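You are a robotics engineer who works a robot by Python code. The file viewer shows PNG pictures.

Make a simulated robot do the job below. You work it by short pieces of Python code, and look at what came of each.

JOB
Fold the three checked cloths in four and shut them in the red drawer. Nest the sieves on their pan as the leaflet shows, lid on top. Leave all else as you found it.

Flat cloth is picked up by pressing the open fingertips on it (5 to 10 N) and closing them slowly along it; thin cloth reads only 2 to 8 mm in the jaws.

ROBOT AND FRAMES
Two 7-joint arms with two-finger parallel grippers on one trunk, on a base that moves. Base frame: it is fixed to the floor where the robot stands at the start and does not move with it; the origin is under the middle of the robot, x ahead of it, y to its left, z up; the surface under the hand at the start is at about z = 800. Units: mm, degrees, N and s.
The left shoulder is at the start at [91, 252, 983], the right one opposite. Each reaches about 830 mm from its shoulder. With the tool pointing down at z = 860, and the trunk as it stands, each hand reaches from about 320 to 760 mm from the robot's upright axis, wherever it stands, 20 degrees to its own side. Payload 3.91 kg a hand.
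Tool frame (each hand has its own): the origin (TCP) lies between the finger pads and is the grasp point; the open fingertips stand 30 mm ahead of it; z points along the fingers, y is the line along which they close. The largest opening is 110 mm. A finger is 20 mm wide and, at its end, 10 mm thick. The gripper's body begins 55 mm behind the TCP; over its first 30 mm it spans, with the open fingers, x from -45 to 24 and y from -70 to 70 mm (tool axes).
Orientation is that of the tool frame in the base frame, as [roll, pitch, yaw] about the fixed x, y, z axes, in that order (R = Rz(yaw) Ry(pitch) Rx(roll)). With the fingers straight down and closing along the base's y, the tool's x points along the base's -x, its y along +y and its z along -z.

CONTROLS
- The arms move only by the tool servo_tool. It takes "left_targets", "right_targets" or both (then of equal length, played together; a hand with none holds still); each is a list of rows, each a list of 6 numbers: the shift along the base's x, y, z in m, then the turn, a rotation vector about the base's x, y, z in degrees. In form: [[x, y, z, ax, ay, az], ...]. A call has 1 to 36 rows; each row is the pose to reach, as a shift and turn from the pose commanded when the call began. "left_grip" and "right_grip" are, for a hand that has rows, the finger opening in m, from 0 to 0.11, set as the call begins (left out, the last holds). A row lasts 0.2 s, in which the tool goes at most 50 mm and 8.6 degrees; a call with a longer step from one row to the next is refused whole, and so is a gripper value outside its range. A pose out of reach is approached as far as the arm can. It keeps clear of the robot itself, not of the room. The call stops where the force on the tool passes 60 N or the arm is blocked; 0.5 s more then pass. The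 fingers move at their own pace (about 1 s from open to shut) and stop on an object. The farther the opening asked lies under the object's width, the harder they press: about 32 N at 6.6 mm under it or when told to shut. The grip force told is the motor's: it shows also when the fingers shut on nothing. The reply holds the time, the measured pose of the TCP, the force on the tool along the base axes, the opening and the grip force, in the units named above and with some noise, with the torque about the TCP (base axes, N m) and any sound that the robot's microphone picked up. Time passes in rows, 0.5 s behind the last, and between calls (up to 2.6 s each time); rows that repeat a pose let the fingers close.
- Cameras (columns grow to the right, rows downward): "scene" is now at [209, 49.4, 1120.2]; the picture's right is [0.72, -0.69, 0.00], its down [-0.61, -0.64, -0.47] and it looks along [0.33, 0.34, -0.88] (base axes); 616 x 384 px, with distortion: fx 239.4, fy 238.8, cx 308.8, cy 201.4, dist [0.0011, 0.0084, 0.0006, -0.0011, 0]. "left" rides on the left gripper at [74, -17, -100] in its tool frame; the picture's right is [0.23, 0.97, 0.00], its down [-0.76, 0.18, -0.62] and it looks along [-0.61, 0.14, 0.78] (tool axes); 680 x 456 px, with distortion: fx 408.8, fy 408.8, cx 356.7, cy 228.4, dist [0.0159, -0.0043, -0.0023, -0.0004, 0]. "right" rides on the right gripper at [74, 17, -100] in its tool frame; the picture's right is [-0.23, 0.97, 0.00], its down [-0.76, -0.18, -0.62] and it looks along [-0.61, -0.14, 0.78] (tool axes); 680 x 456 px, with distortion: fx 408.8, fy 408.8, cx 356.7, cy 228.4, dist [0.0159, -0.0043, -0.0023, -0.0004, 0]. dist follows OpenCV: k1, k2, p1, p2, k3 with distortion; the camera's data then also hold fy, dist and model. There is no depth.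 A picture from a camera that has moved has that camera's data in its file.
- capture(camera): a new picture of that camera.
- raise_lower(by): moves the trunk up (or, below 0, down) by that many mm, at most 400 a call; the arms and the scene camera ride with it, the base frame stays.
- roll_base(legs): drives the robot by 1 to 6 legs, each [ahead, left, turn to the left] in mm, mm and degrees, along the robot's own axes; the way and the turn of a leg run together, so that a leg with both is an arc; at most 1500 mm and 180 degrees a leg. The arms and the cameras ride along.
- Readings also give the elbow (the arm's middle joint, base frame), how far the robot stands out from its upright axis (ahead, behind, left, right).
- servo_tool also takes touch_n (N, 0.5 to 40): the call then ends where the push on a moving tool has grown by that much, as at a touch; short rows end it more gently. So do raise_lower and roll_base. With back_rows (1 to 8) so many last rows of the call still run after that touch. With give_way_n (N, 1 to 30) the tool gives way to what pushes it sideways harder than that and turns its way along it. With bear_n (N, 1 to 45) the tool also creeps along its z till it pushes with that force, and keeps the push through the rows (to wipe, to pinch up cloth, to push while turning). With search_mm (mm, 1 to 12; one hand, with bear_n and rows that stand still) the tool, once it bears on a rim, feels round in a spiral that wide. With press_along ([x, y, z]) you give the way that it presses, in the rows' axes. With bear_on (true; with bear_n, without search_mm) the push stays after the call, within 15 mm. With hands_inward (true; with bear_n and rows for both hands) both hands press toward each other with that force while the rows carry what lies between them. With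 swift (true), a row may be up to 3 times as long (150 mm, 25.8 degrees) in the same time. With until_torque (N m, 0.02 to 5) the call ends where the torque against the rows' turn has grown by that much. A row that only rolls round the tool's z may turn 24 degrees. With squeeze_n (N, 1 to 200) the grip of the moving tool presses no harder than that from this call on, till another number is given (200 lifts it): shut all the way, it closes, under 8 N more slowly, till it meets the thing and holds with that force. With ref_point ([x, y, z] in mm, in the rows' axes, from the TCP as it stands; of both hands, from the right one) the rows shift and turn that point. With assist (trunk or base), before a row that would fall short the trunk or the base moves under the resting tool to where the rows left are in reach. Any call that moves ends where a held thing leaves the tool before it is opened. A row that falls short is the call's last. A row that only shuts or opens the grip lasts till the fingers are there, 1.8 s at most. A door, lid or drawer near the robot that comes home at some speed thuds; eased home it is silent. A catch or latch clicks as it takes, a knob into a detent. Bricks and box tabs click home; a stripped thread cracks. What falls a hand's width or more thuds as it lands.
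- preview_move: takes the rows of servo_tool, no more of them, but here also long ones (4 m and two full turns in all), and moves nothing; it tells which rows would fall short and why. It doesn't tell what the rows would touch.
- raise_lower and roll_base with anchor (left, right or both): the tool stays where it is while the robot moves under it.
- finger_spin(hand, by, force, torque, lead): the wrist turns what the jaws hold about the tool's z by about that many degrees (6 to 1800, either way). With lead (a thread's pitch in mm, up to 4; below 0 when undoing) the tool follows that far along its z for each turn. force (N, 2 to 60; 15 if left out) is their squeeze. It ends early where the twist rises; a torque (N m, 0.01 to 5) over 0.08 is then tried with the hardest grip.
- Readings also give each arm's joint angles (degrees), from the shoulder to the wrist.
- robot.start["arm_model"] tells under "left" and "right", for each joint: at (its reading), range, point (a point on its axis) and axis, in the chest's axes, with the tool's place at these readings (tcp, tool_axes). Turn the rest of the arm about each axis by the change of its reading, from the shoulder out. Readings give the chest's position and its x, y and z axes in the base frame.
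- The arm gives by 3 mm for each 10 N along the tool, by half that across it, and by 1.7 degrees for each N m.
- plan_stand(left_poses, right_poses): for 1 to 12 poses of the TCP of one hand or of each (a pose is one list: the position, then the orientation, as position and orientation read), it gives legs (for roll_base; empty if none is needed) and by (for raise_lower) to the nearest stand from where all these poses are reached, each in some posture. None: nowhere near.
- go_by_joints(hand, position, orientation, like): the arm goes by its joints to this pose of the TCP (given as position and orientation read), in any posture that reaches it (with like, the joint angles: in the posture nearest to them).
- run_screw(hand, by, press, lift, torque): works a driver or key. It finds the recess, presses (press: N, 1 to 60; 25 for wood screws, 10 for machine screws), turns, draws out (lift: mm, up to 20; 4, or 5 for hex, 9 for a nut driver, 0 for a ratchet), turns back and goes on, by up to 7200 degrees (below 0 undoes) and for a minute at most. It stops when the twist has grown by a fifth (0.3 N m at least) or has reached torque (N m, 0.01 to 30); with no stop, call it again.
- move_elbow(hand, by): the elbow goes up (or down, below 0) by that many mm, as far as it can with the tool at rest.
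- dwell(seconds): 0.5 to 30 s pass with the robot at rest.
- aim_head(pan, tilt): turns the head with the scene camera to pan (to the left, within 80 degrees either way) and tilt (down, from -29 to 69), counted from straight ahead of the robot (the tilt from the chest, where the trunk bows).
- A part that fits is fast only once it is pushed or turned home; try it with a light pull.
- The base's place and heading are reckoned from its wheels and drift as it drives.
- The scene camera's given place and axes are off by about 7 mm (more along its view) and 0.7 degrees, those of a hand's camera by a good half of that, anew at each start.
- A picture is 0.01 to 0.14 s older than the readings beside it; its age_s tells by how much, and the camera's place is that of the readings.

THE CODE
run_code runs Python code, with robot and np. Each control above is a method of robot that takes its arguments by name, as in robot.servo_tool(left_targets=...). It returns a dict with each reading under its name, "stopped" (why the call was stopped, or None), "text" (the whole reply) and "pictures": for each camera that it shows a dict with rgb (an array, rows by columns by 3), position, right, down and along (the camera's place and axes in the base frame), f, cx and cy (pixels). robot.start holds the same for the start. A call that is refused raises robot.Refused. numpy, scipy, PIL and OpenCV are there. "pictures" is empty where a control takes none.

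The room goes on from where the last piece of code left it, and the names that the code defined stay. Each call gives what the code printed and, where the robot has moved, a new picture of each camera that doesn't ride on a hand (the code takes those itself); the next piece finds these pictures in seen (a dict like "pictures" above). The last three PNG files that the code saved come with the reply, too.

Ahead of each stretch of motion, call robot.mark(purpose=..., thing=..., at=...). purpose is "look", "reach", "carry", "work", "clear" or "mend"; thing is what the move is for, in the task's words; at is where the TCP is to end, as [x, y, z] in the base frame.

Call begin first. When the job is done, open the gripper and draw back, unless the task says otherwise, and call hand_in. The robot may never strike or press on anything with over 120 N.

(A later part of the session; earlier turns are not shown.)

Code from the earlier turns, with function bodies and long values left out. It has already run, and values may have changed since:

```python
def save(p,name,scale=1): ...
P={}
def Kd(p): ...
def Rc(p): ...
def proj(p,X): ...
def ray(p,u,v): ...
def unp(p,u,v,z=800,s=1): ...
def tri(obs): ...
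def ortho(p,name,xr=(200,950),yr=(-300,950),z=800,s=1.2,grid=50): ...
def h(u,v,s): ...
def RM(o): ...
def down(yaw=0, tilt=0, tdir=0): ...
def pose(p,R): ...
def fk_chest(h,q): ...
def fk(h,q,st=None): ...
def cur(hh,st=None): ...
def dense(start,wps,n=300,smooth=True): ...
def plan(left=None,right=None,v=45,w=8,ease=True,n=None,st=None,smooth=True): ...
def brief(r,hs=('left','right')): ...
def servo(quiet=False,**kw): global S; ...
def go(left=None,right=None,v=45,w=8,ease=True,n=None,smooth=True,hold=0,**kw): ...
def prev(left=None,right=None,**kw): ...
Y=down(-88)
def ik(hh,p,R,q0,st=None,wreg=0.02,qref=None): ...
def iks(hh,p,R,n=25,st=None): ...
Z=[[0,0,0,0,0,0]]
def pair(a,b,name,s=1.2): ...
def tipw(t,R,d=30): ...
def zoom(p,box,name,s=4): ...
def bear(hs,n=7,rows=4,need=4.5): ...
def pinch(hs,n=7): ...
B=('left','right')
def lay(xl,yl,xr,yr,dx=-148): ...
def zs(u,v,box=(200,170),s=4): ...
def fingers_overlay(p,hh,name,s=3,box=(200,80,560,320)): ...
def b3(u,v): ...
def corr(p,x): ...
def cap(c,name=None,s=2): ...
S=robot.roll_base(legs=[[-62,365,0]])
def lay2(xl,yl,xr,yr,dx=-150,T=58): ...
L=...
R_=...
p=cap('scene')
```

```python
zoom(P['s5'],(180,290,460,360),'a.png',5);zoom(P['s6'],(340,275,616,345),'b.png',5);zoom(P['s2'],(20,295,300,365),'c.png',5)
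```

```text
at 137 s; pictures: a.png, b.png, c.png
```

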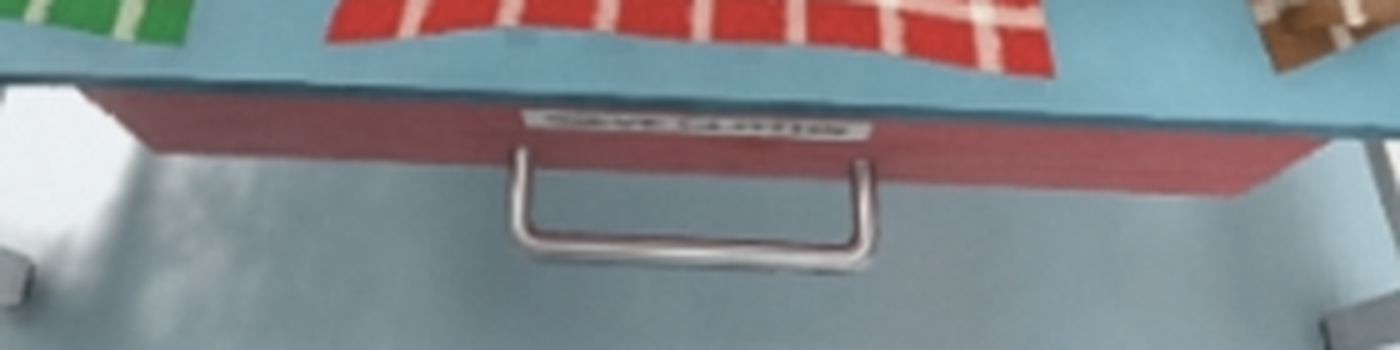

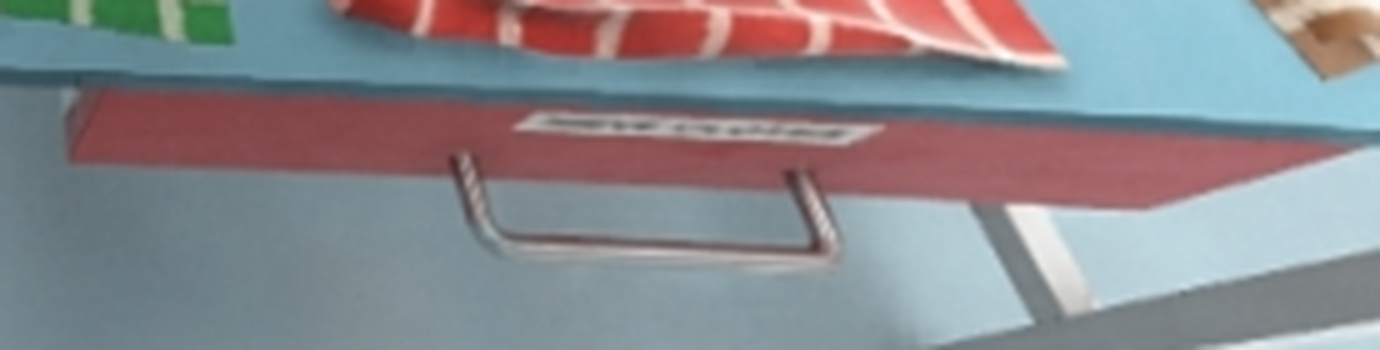

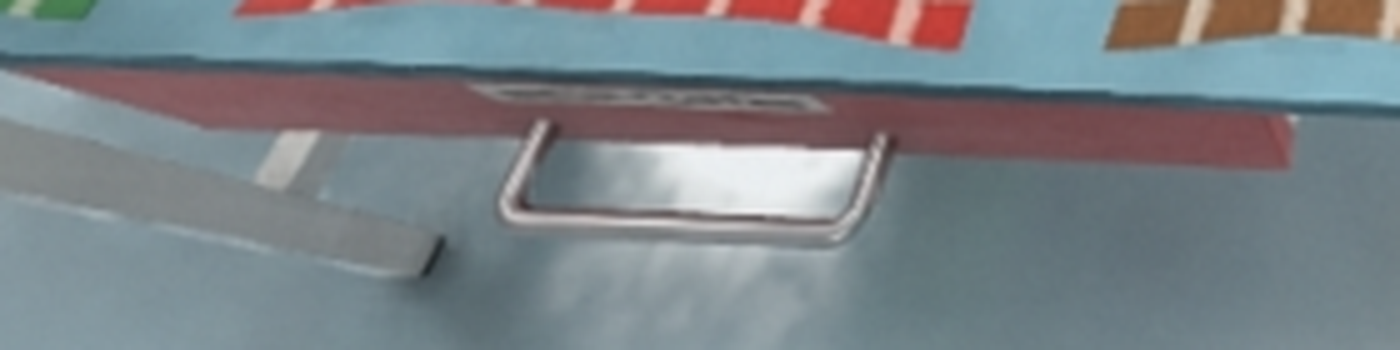

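```python
A=lambda u,v:(P['s5'],*zs(u,v,(180,290),5)); Bq=lambda u,v:(P['s6'],*zs(u,v,(340,275),5)); C=lambda u,v:(P['s2'],*zs(u,v,(20,295),5))
for n,o in dict(botL=[A(152,152),Bq(72,162),C(205,128)],botR=[A(1235,197),Bq(1148,210),C(1290,170)],
  postL=[A(522,152),Bq(462,157),C(545,124)],postR=[A(863,164),Bq(797,173),C(883,136)],
  bendL=[A(525,240),Bq(497,240),C(510,212)],bendR=[A(862,255),Bq(828,255),C(840,233)],
  lab=[A(526,128),Bq(514,131),C(487,101)]).items():
    X,e=tri(o);print(n,X.round(),np.round(e,1))
print(S['chest position'],S['trunk travel left (down, up)'])
# own knee, from hand camera pictures of this stand
save(P['l5'],'a.png',1.5);save(P['r5'],'b.png',1.5)
```

```text
botL [303. 630. 665.] [1.3 1.9 3.2]
botR [325.  96. 662.] [0.7 1.7 2.1]
postL [310. 444. 697.] [0.7 2.3 2.8]
postR [317. 283. 697.] [1.4 1.4 2.1]
bendL [273. 437. 698.] [0.9 1.9 2.4]
bendR [278. 286. 699.] [1.9 3.2 4.1]
lab [308. 439. 746.] [1.9 2.1 2.9]
[-40.3, 727.3, 1157.0] [-412.0, 103.0]
at 137 s; pictures: a.png, b.png
```

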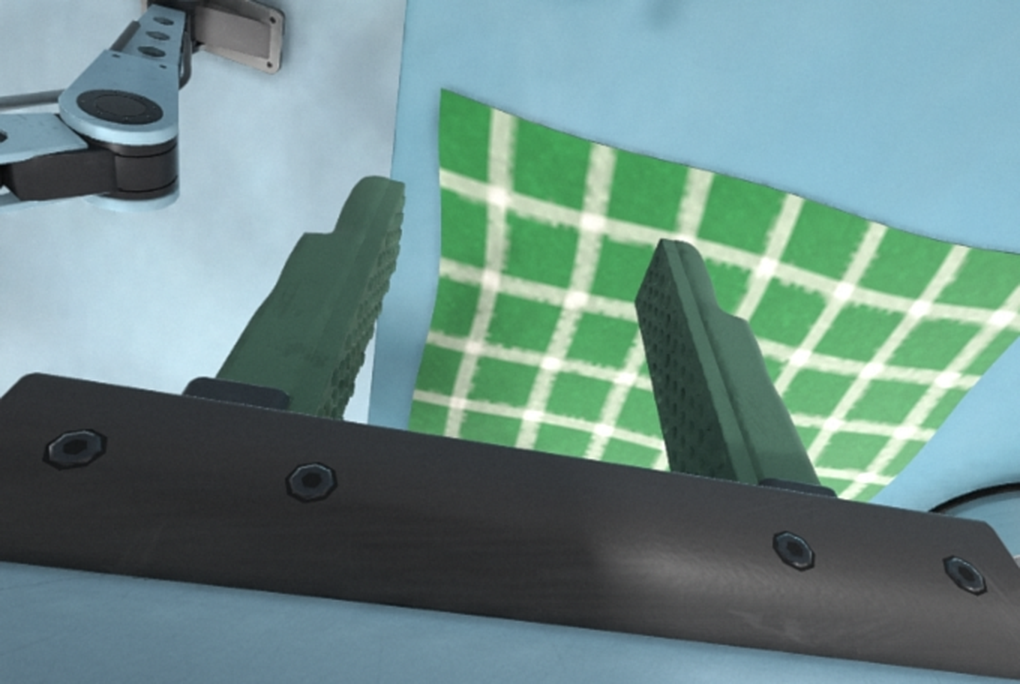

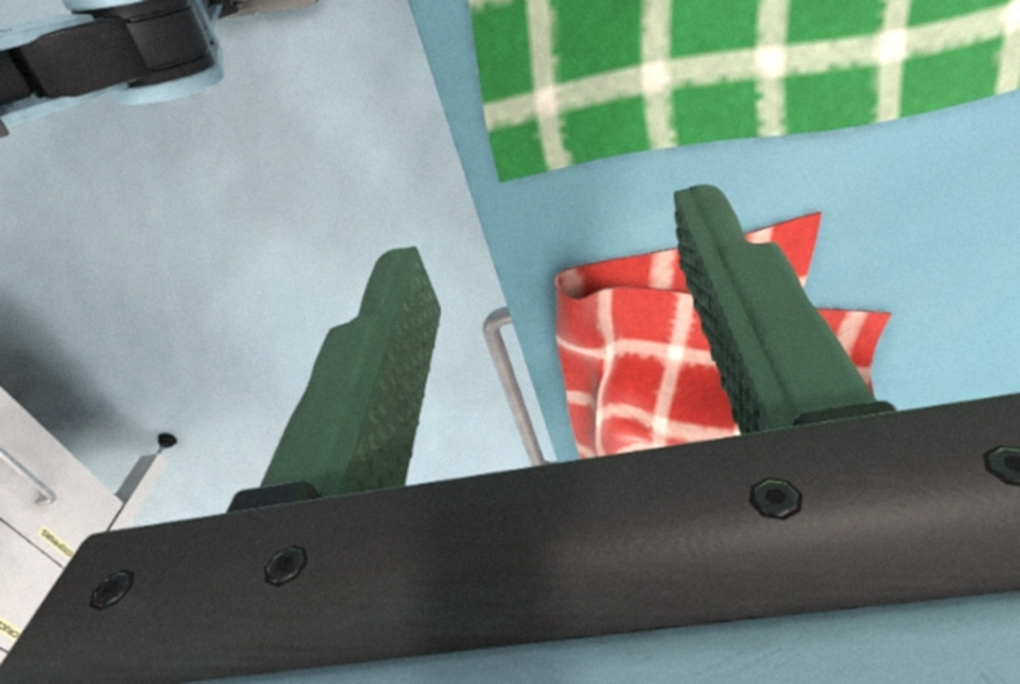

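```python
robot.mark(purpose="reach",thing="red checked cloth and red drawer",at=[275,520,930])
S=robot.roll_base(legs=[[-62,-350,1.5]]);brief(S);print(S['robot x, y, heading'])
p=cap('scene','a.png',2);P['s7']=p;ortho(p,'c.png',xr=(260,560),yr=(180,600),z=803,s=2.5,grid=25);
P['l5']=cap('left');P['r5']=cap('right');pair(P['l5'],P['r5'],'b.png')
```

```text
t=140.9 stopped=None
 left p=[275.5, 531.0, 930.0] o=[179.8, -0.2, 93.7] F=[0.1, 0.3, 0.2] w=23.6 gf=0.1 q=[111, 40, -90, 119, 85, -90, -8]
 right p=[283.4, 252.1, 930.7] o=[-179.9, 0.1, 93.7] F=[0.3, 0.2, 0.3] w=24.1 gf=0.0 q=[136, 32, -118, 117, -82, 67, -14]
[-146.7, 377.1, 1.0]
at 141 s; pictures: scene, a.png, c.png, b.png
```

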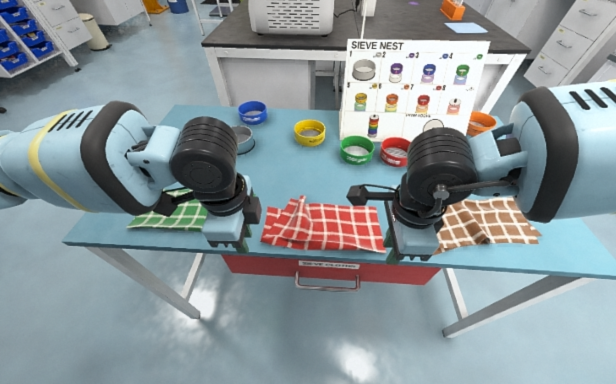

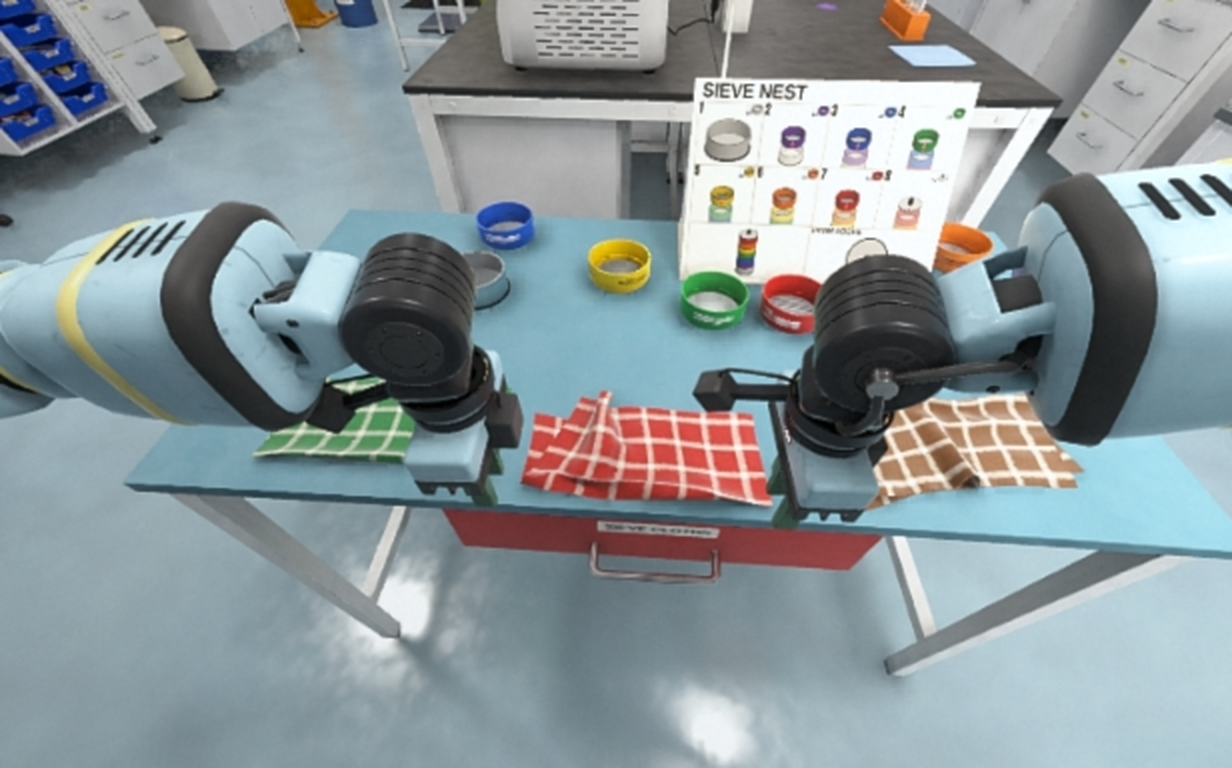

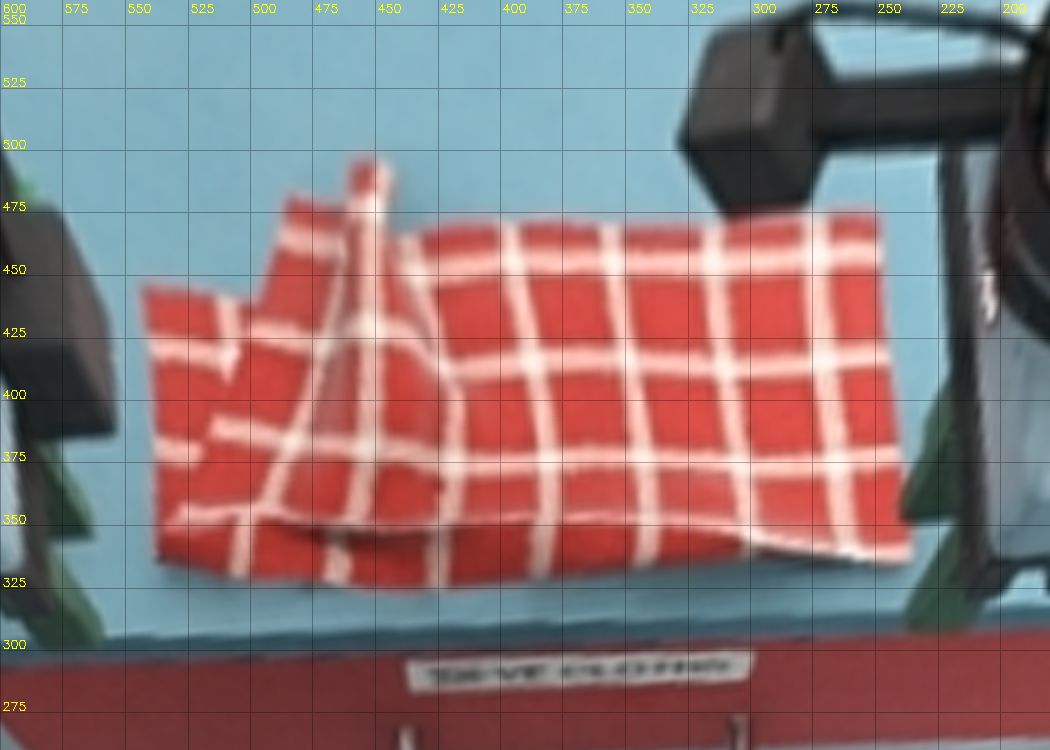

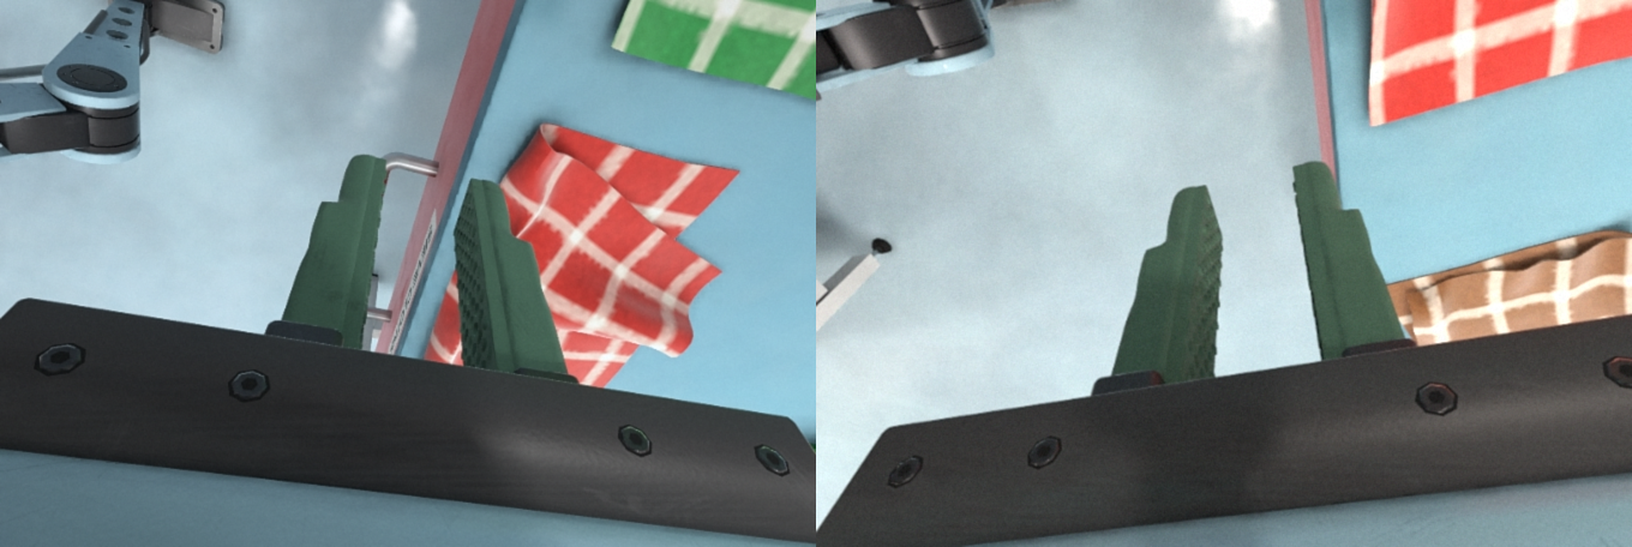

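```python
c=unp(P['l5'],722,271,801,1.2);print(c,unp(P['l5'],740,170,801,1.2),unp(P['r5'],554,126,803,1.2))
robot.mark(purpose="mend",thing="red checked cloth, draw the flute out",at=[470,538,830])
go(left=[([440,495,880],Y),([c[0]-11,c[1]+1,833],Y)],right=[([372,262,880],Y),([385,262,834],Y)],left_grip=.012,right_grip=.06,v=35,quiet=True)
bear(B,n=4,rows=4,need=2.2)
P['l4']=cap('left','b.png',1.5)
rows=[[.005*t,.054*t,0,0,0,0] for t in (.1,.3,.5,.7,.9,1)]
servo(left_targets=rows,bear_n=4)
P['l4']=cap('left','a.png',1.5)
p=cap('scene');ortho(p,'c.png',xr=(260,560),yr=(180,600),z=803,s=2.5,grid=25);
```

```text
[475.44147401 479.62146745 801.        ] [441.79691708 537.73576385 801.        ] [336.01280386 227.78399508 803.        ]
bear [4.1, 3.9] [830.9, 831.6]
t=145.4 stopped=None
 left p=[469.8, 532.9, 830.8] o=[180.0, 0.2, 91.9] F=[-0.5, -1.2, 2.9] w=11.7 gf=0.0 q=[103, 19, -90, 62, 82, -80, -45]
 left joints allow a turn about the tool's z of: [120.0, -220.0]
at 145 s; pictures: scene, b.png, a.png, c.png
```

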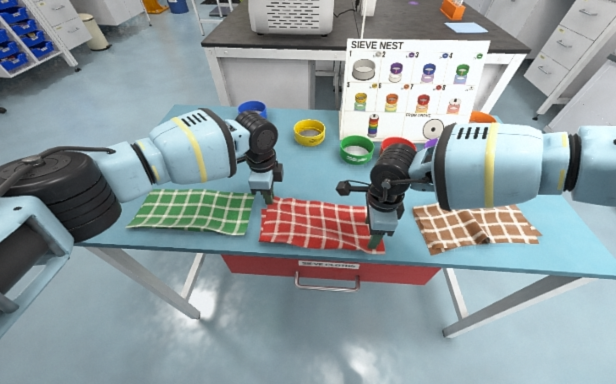

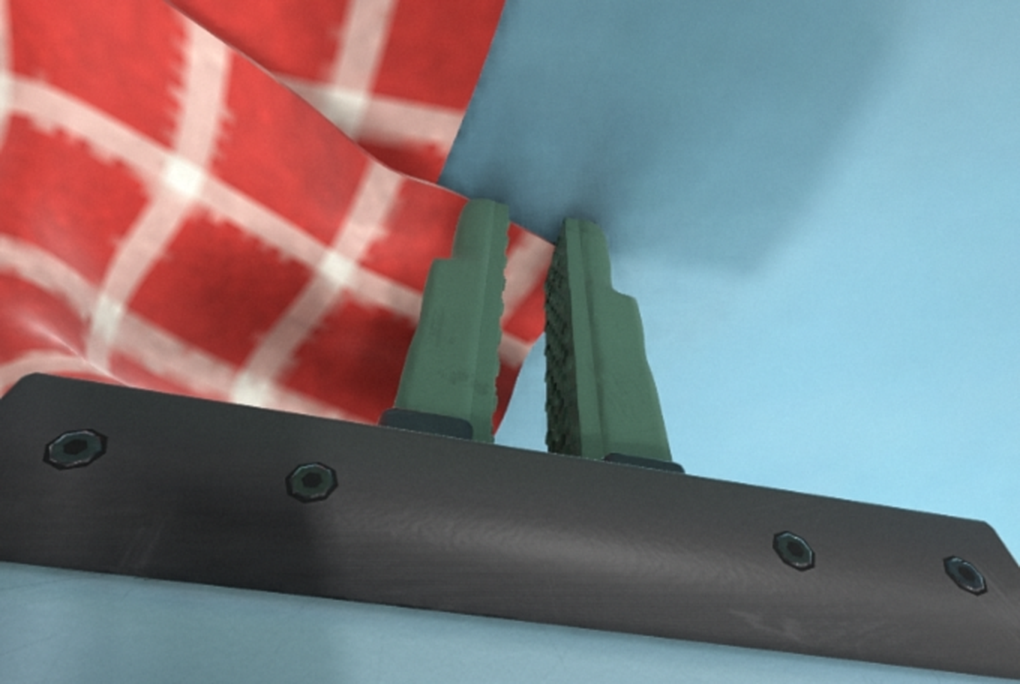

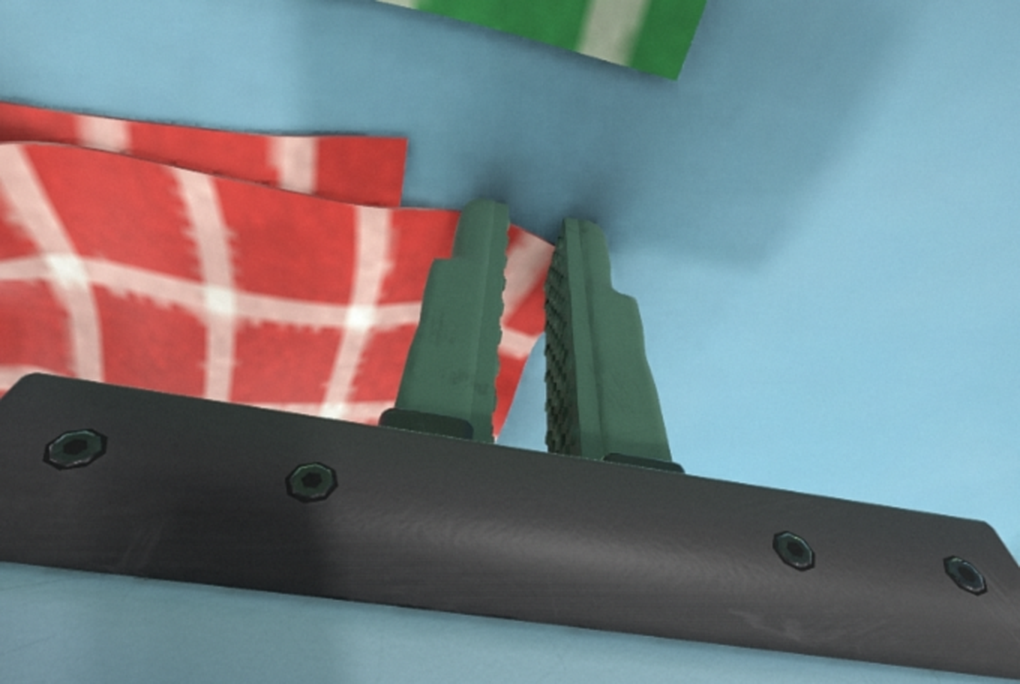

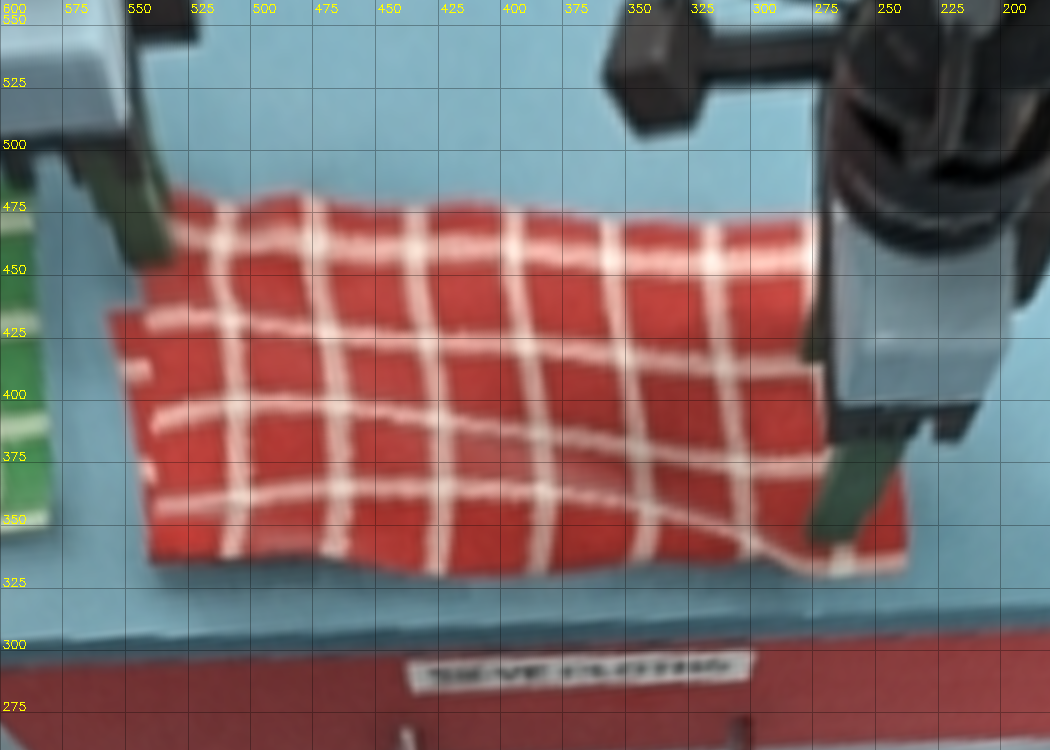

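```python
robot.mark(purpose="mend",thing="red checked cloth, middle stripe at the left end",at=[350,508,862])
go(left=[([462,530,862],Y),([350,508,862],Y)],left_grip=.05,v=35)
P['l4']=cap('left','a.png',2)
ortho(P['l4'],'b.png',xr=(290,490),yr=(400,570),z=803,s=4.5,grid=10)
p=cap('scene');zoom(p,(240,190,400,270),'c.png',7)
```

```text
t=147.2 stopped=None
 left p=[349.2, 509.9, 859.6] o=[-179.9, -0.3, 91.9] F=[0.1, 0.2, 0.0] w=49.6 gf=0.0 q=[104, 31, -91, 99, 79, -85, -20]
 left joints allow a turn about the tool's z of: [150.0, -200.0]
at 147 s; pictures: scene, a.png, b.png, c.png
```

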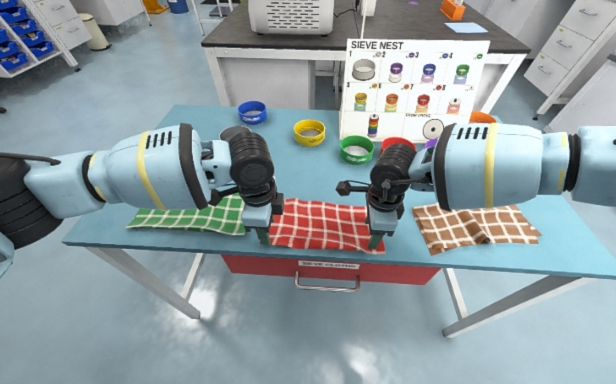

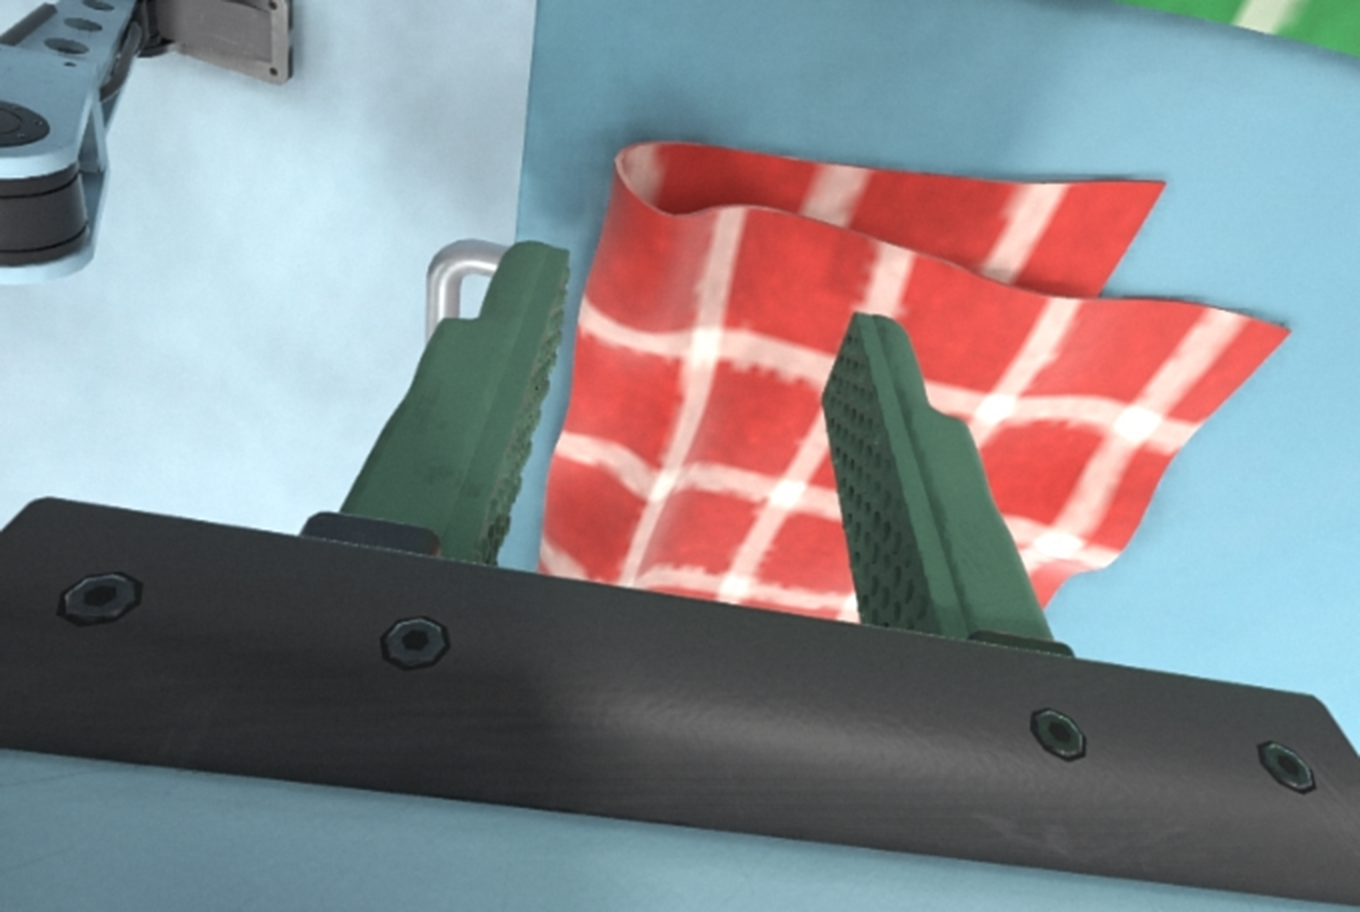

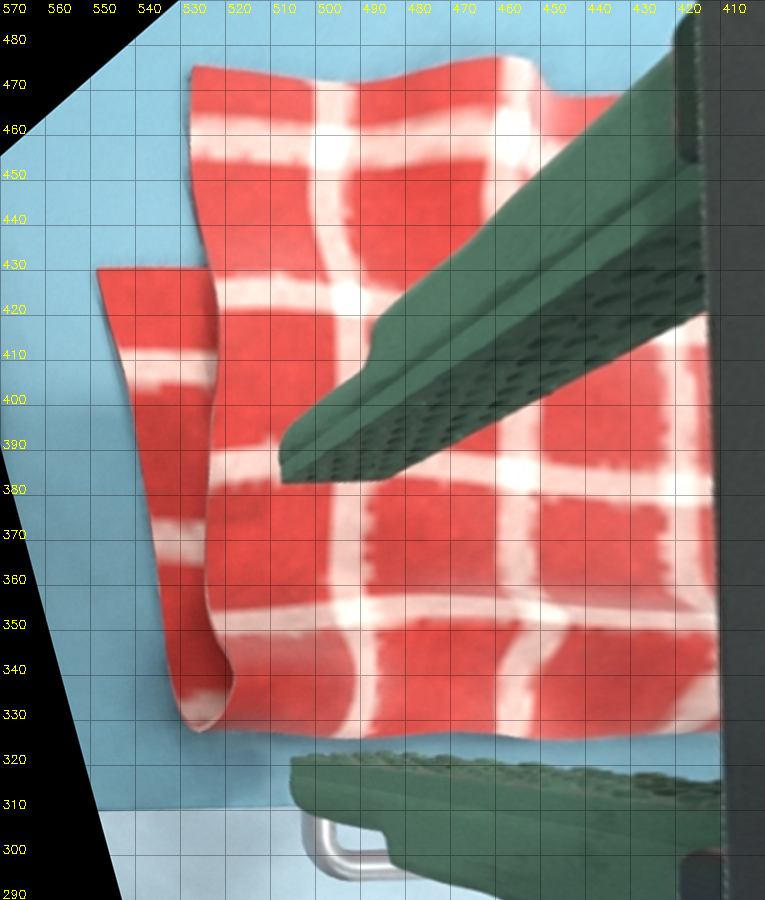

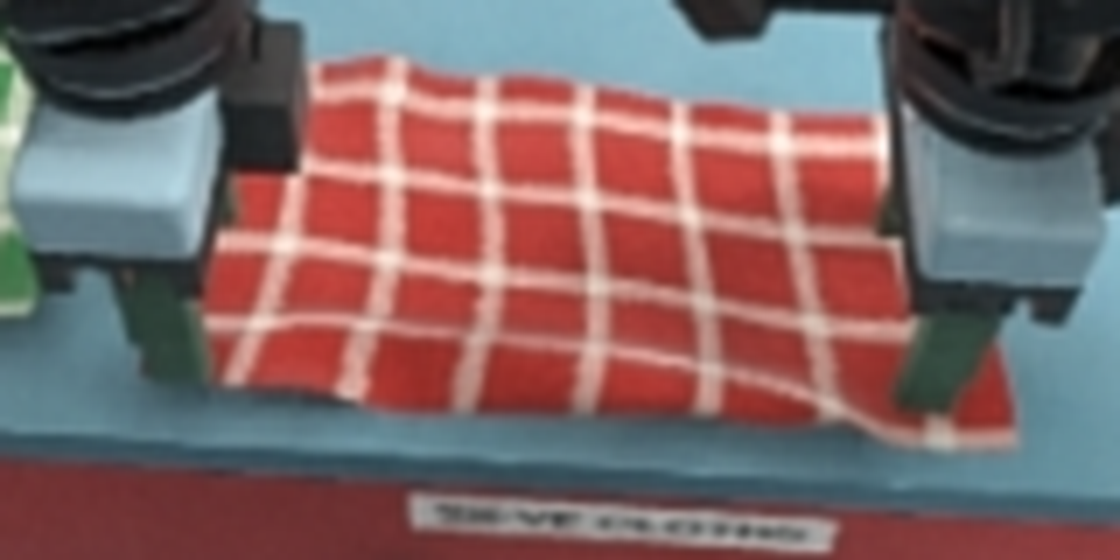

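```python
robot.mark(purpose="mend",thing="red checked cloth, roll the fold to the middle",at=[400,521,831])
RS=down(-55,0.8,215)
go(left=[([400,521,858],RS),([400,521,835],RS)],left_grip=.039,v=25,quiet=True)
T0=np.array(S['left_wrist_torque']);F0=np.array(S['left_force'])
bear(['left'],n=7,rows=4)
def split(hh,T0,F0):
    pos,R=cur(hh); y=R.apply([0,1,0]); d=(S[hh+'_grip_width']/2+5)/1000
    t=np.array(S[hh+'_wrist_torque'])-T0; F=np.array(S[hh+'_force'])-F0
    t=t-np.cross(R.apply([0,0,.03]),F); df=t@np.cross(y,[0,0,1])/d
    return round((F[2]+df)/2,1),round((F[2]-df)/2,1)
print('A,B loads',split('left',T0,F0),S['left_wrist_torque'],T0)
P['l4']=cap('left','a.png',1.5)
```

```text
bear [8.1] [830.5]
A,B loads (np.float64(2.0), np.float64(6.2)) [0.01, 0.14, -0.01] [-0.02 -0.01  0.01]
at 150 s; pictures: scene, a.png
```

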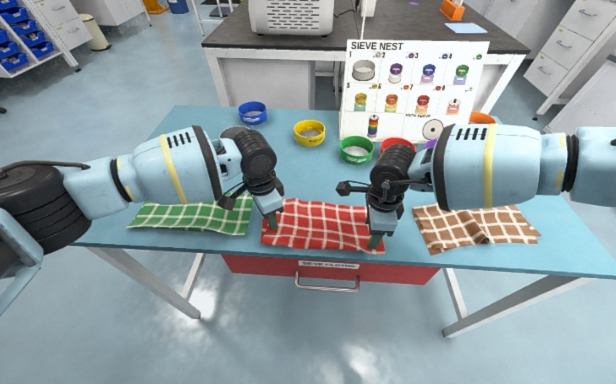

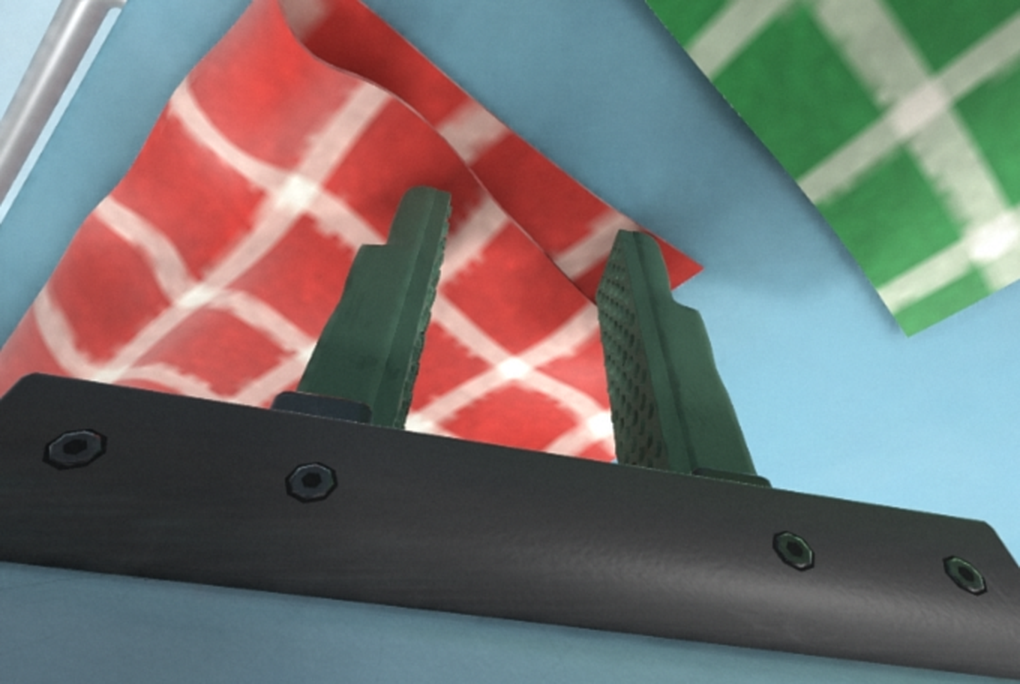

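```python
RS=down(-55,1.2,215)
pl,_=cur('left')
go(left=[(pl+[-.5,1,6],RS),(pl+[-1.5,3,4],RS)],n=2,quiet=True)
bear(['left'],n=7,rows=3);print('A,B loads',split('left',T0,F0))
servo(left_targets=[[0,0.0003,0,0,0,-8],[0,.0005,0,0,0,-14]],left_grip=.060,bear_n=6);print('A,B loads',split('left',T0,F0))
P['l4']=cap('left','a.png',1.5)
```

```text
bear [7.7] [830.8]
A,B loads (np.float64(5.2), np.float64(2.6))
t=152.1 stopped=None
 left p=[398.9, 524.1, 830.9] o=[-178.9, 0.0, 111.7] F=[-0.5, 0.6, 6.2] w=59.5 gf=0.0 q=[100, 28, -89, 84, 78, -82, -12]
 left joints allow a turn about the tool's z of: [160.0, -190.0]
A,B loads (np.float64(5.3), np.float64(1.0))
at 152 s; pictures: scene, a.png
```

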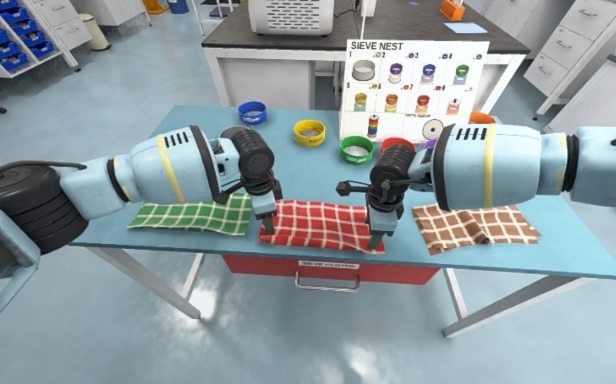

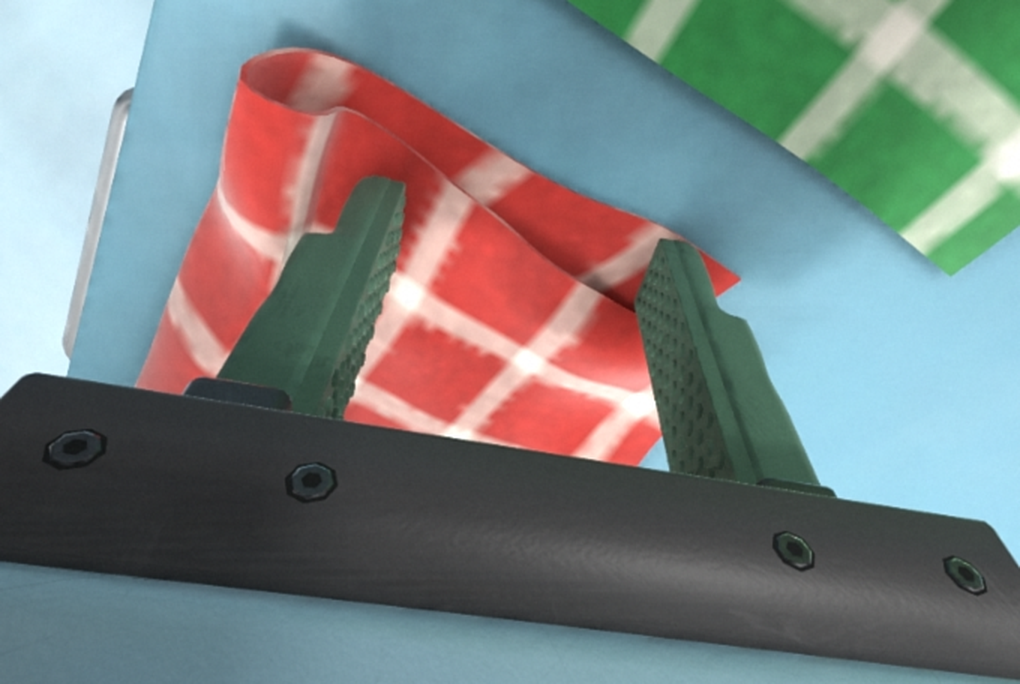

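```python
servo(left_targets=[[0,0.0005,0,.05,-.15,-3],[0,.001,0,.1,-.3,-6]],left_grip=.088,bear_n=6);print('A,B loads',split('left',T0,F0))
P['l4']=cap('left','a.png',1.5)
p=cap('scene');ortho(p,'c.png',xr=(260,560),yr=(180,600),z=803,s=2.5,grid=25);
```

```text
t=153.1 stopped=None
 left p=[398.4, 524.4, 830.8] o=[-179.2, 0.1, 105.5] F=[-0.9, -0.2, 6.0] w=87.4 gf=0.2 q=[100, 28, -90, 84, 78, -82, -18]
 left joints allow a turn about the tool's z of: [150.0, -190.0]
A,B loads (np.float64(4.5), np.float64(1.6))
at 153 s; pictures: scene, a.png, c.png
```

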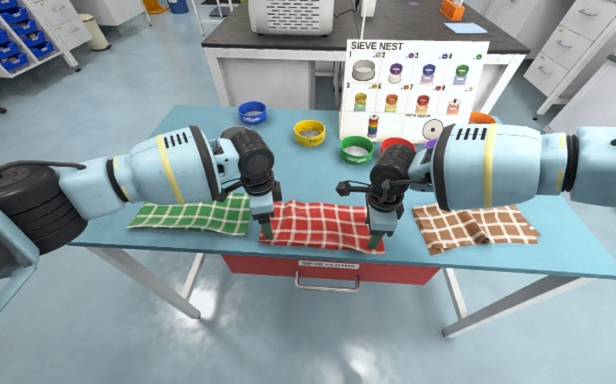

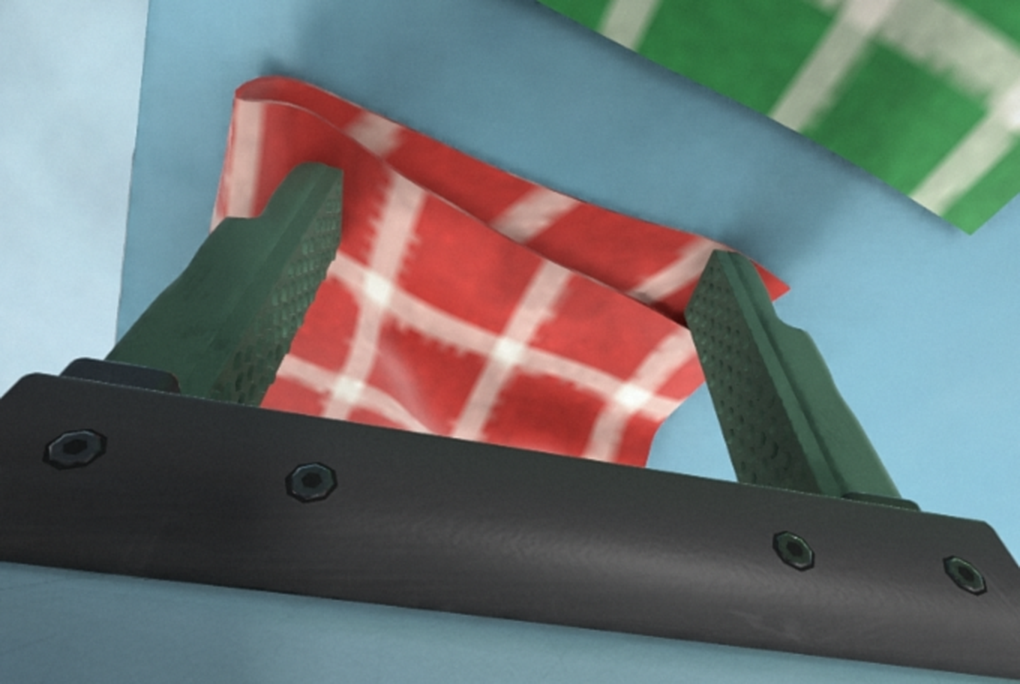

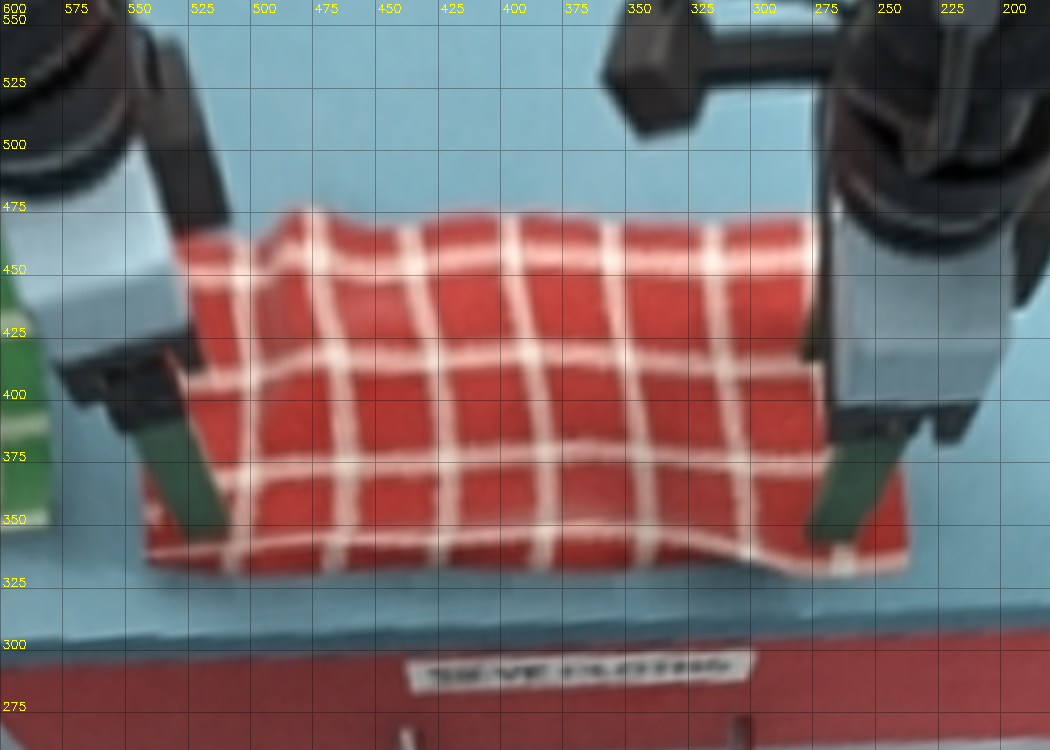

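```python
robot.mark(purpose="clear",thing="red checked cloth",at=[300,470,900])
pl,Rl=cur('left');pr,Rr=cur('right')
go(left=[(pl+[0,0,35],Rl),([290,470,900],down(-88,12,0))],right=[(pr+[0,0,35],Rr),([400,130,930],down(-70))],left_grip=.088,v=40)
P['l4']=cap('left','a.png',1.5)
p=cap('scene');ortho(p,'c.png',xr=(260,560),yr=(180,600),z=803,s=2.5,grid=25);
H=down(-87.7,40,2.3)
prev(left=[([215,385,790],H),([260,375,710],H),([180,372,712],down(-87.7,30,2.3)),([100,369,714],down(-87.7,15,2.3)),([10,365,715],down(-87.7,0,2.3))])
```

```text
t=155.9 stopped=None
 left p=[290.8, 470.7, 897.3] o=[168.2, 0.4, 91.7] F=[0.0, -0.1, 0.2] w=87.6 gf=0.1 q=[106, 30, -91, 118, 68, -88, 0]
 right p=[400.2, 130.5, 928.5] o=[-180.0, -0.2, 110.3] F=[0.3, 0.0, 0.4] w=60.2 gf=0.1 q=[131, 42, -118, 94, -79, 72, -62]
 left joints allow a turn about the tool's z of: [180.0, -190.0] | right joints allow a turn about the tool's z of: [240.0, -110.0]
13 rows: every row is in reach
at 156 s; pictures: scene, a.png, c.png
```

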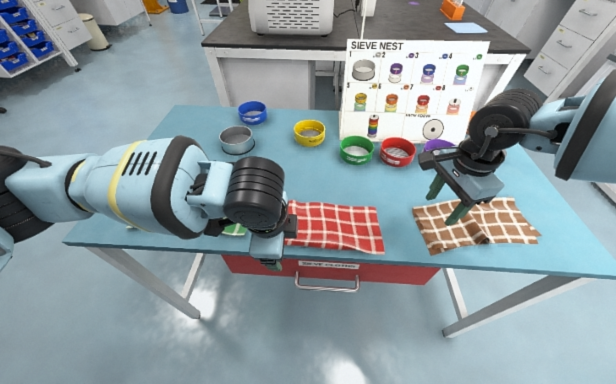

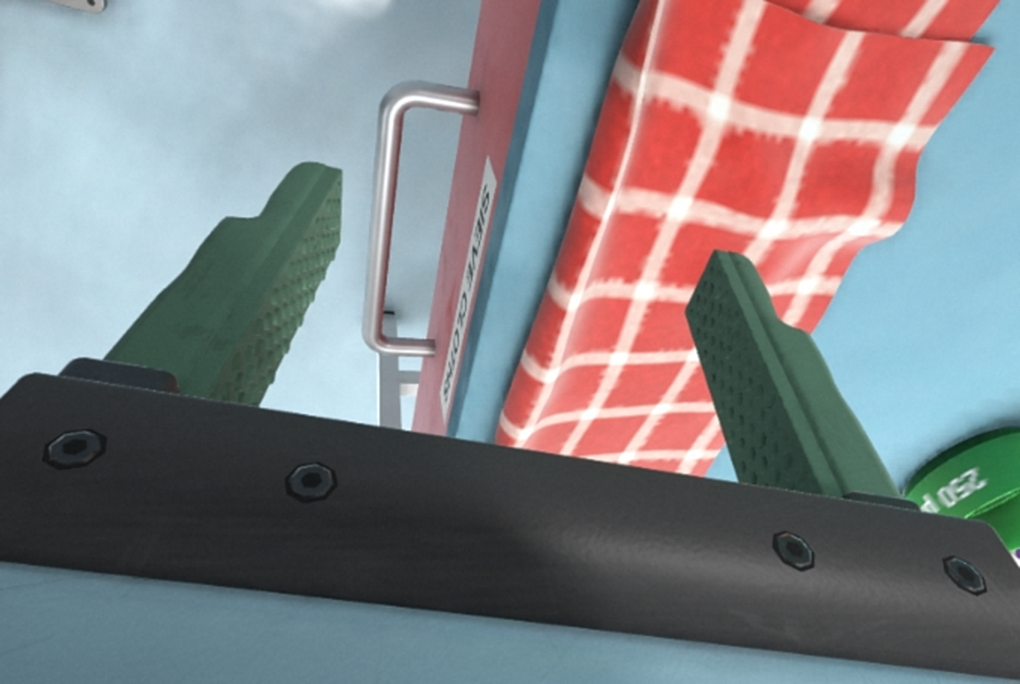

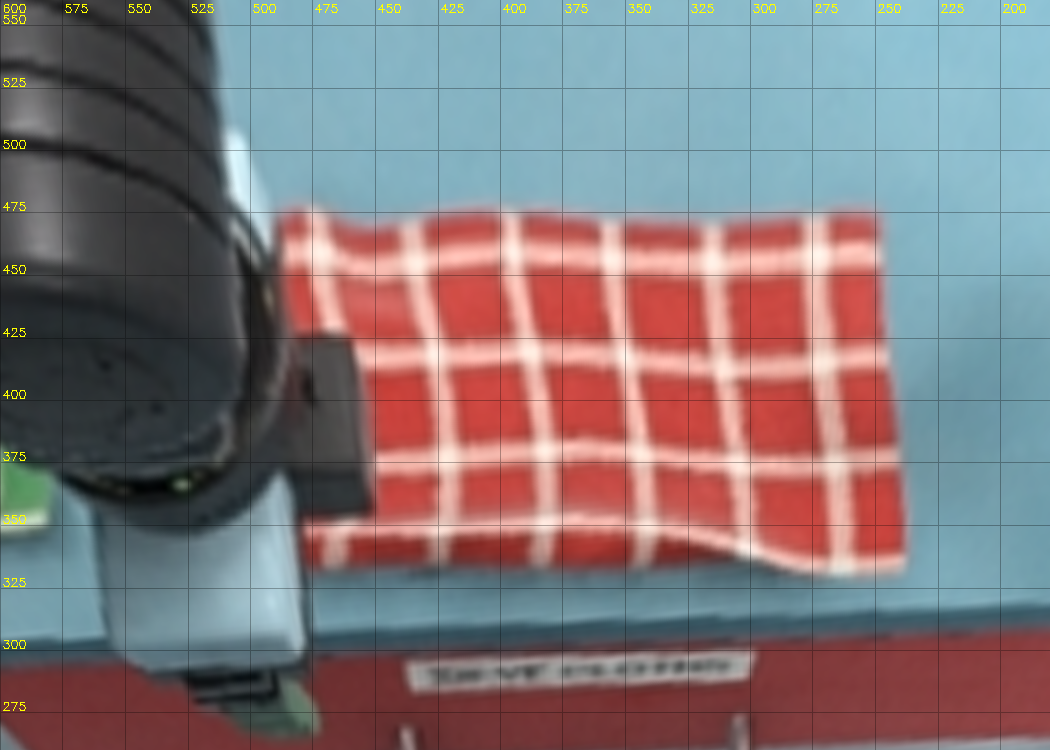

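```python
zoom(p,(280,260,380,300),'b.png',10)
for n,o in dict(postL=[(P['l4'],*h(476,102,1.5)),(P['l5'],*h(437,170,1.2)),(P['s7'],*h(595,545,2))],postR=[(P['l4'],*h(434,348,1.5)),(P['l5'],*h(390,317,1.2)),(P['s7'],*h(715,552,2))],
   bendL=[(P['l4'],*h(396,100,1.5)),(P['s7'],*h(595,572,2))],bendR=[(P['l4'],*h(376,343,1.5)),(P['s7'],*h(715,579,2))]).items():
    X,e=tri(o);print(n,X.round(),np.round(e,1))
for z in (690,698,706): print(z,unp(P['l4'],386,180,z,1.5).round(1),unp(P['l4'],377,290,z,1.5).round(1))
```

```text
postL [311. 446. 699.] [0.5 0.2 0.4]
postR [317. 287. 695.] [0.5 2.  2.4]
bendL [274. 440. 702.] [0.8 0.8]
bendR [282. 287. 695.] [1.3 1.3]
690 [275.3 394.6 690. ] [277.5 324.9 690. ]
698 [274.7 398.5 698. ] [276.9 330.6 698. ]
706 [274.1 402.4 706. ] [276.2 336.4 706. ]
at 156 s; pictures: b.png
```

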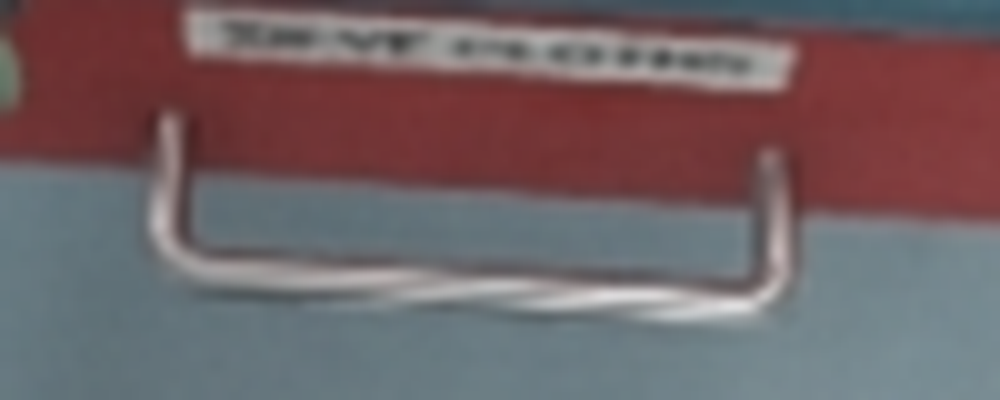

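```python
bar=np.array([275.5,372,698.]);H=down(-87.8,38,2.2);zd=H.apply([0,0,1])
robot.mark(purpose="reach",thing="red drawer handle",at=(bar-14*zd).round().tolist())
go(left=[([228,395,815],down(-87.8,32,2.2)),(bar-70*zd,H),(bar-14*zd,H)],left_grip=.034,v=30)
P['l4']=cap('left','b.png',1.5)
servo(left_targets=Z,left_grip=0)
P['l4']=cap('left','a.png',1.5)
```

```text
t=158.3 stopped=None
 left p=[266.6, 371.4, 707.8] o=[142.0, -0.2, 92.2] F=[-0.3, -1.0, 1.0] w=33.8 gf=0.0 q=[88, 6, -116, 100, 20, -84, 27]
 left joints allow a turn about the tool's z of: [230.0, -210.0]
t=159.0 stopped=None
 left p=[266.2, 371.4, 708.7] o=[142.1, -0.4, 92.0] F=[-1.2, -1.6, 1.0] w=11.7 gf=31.5 q=[88, 6, -116, 100, 20, -85, 26]
 left joints allow a turn about the tool's z of: [230.0, -210.0]
at 159 s; pictures: scene, b.png, a.png
```

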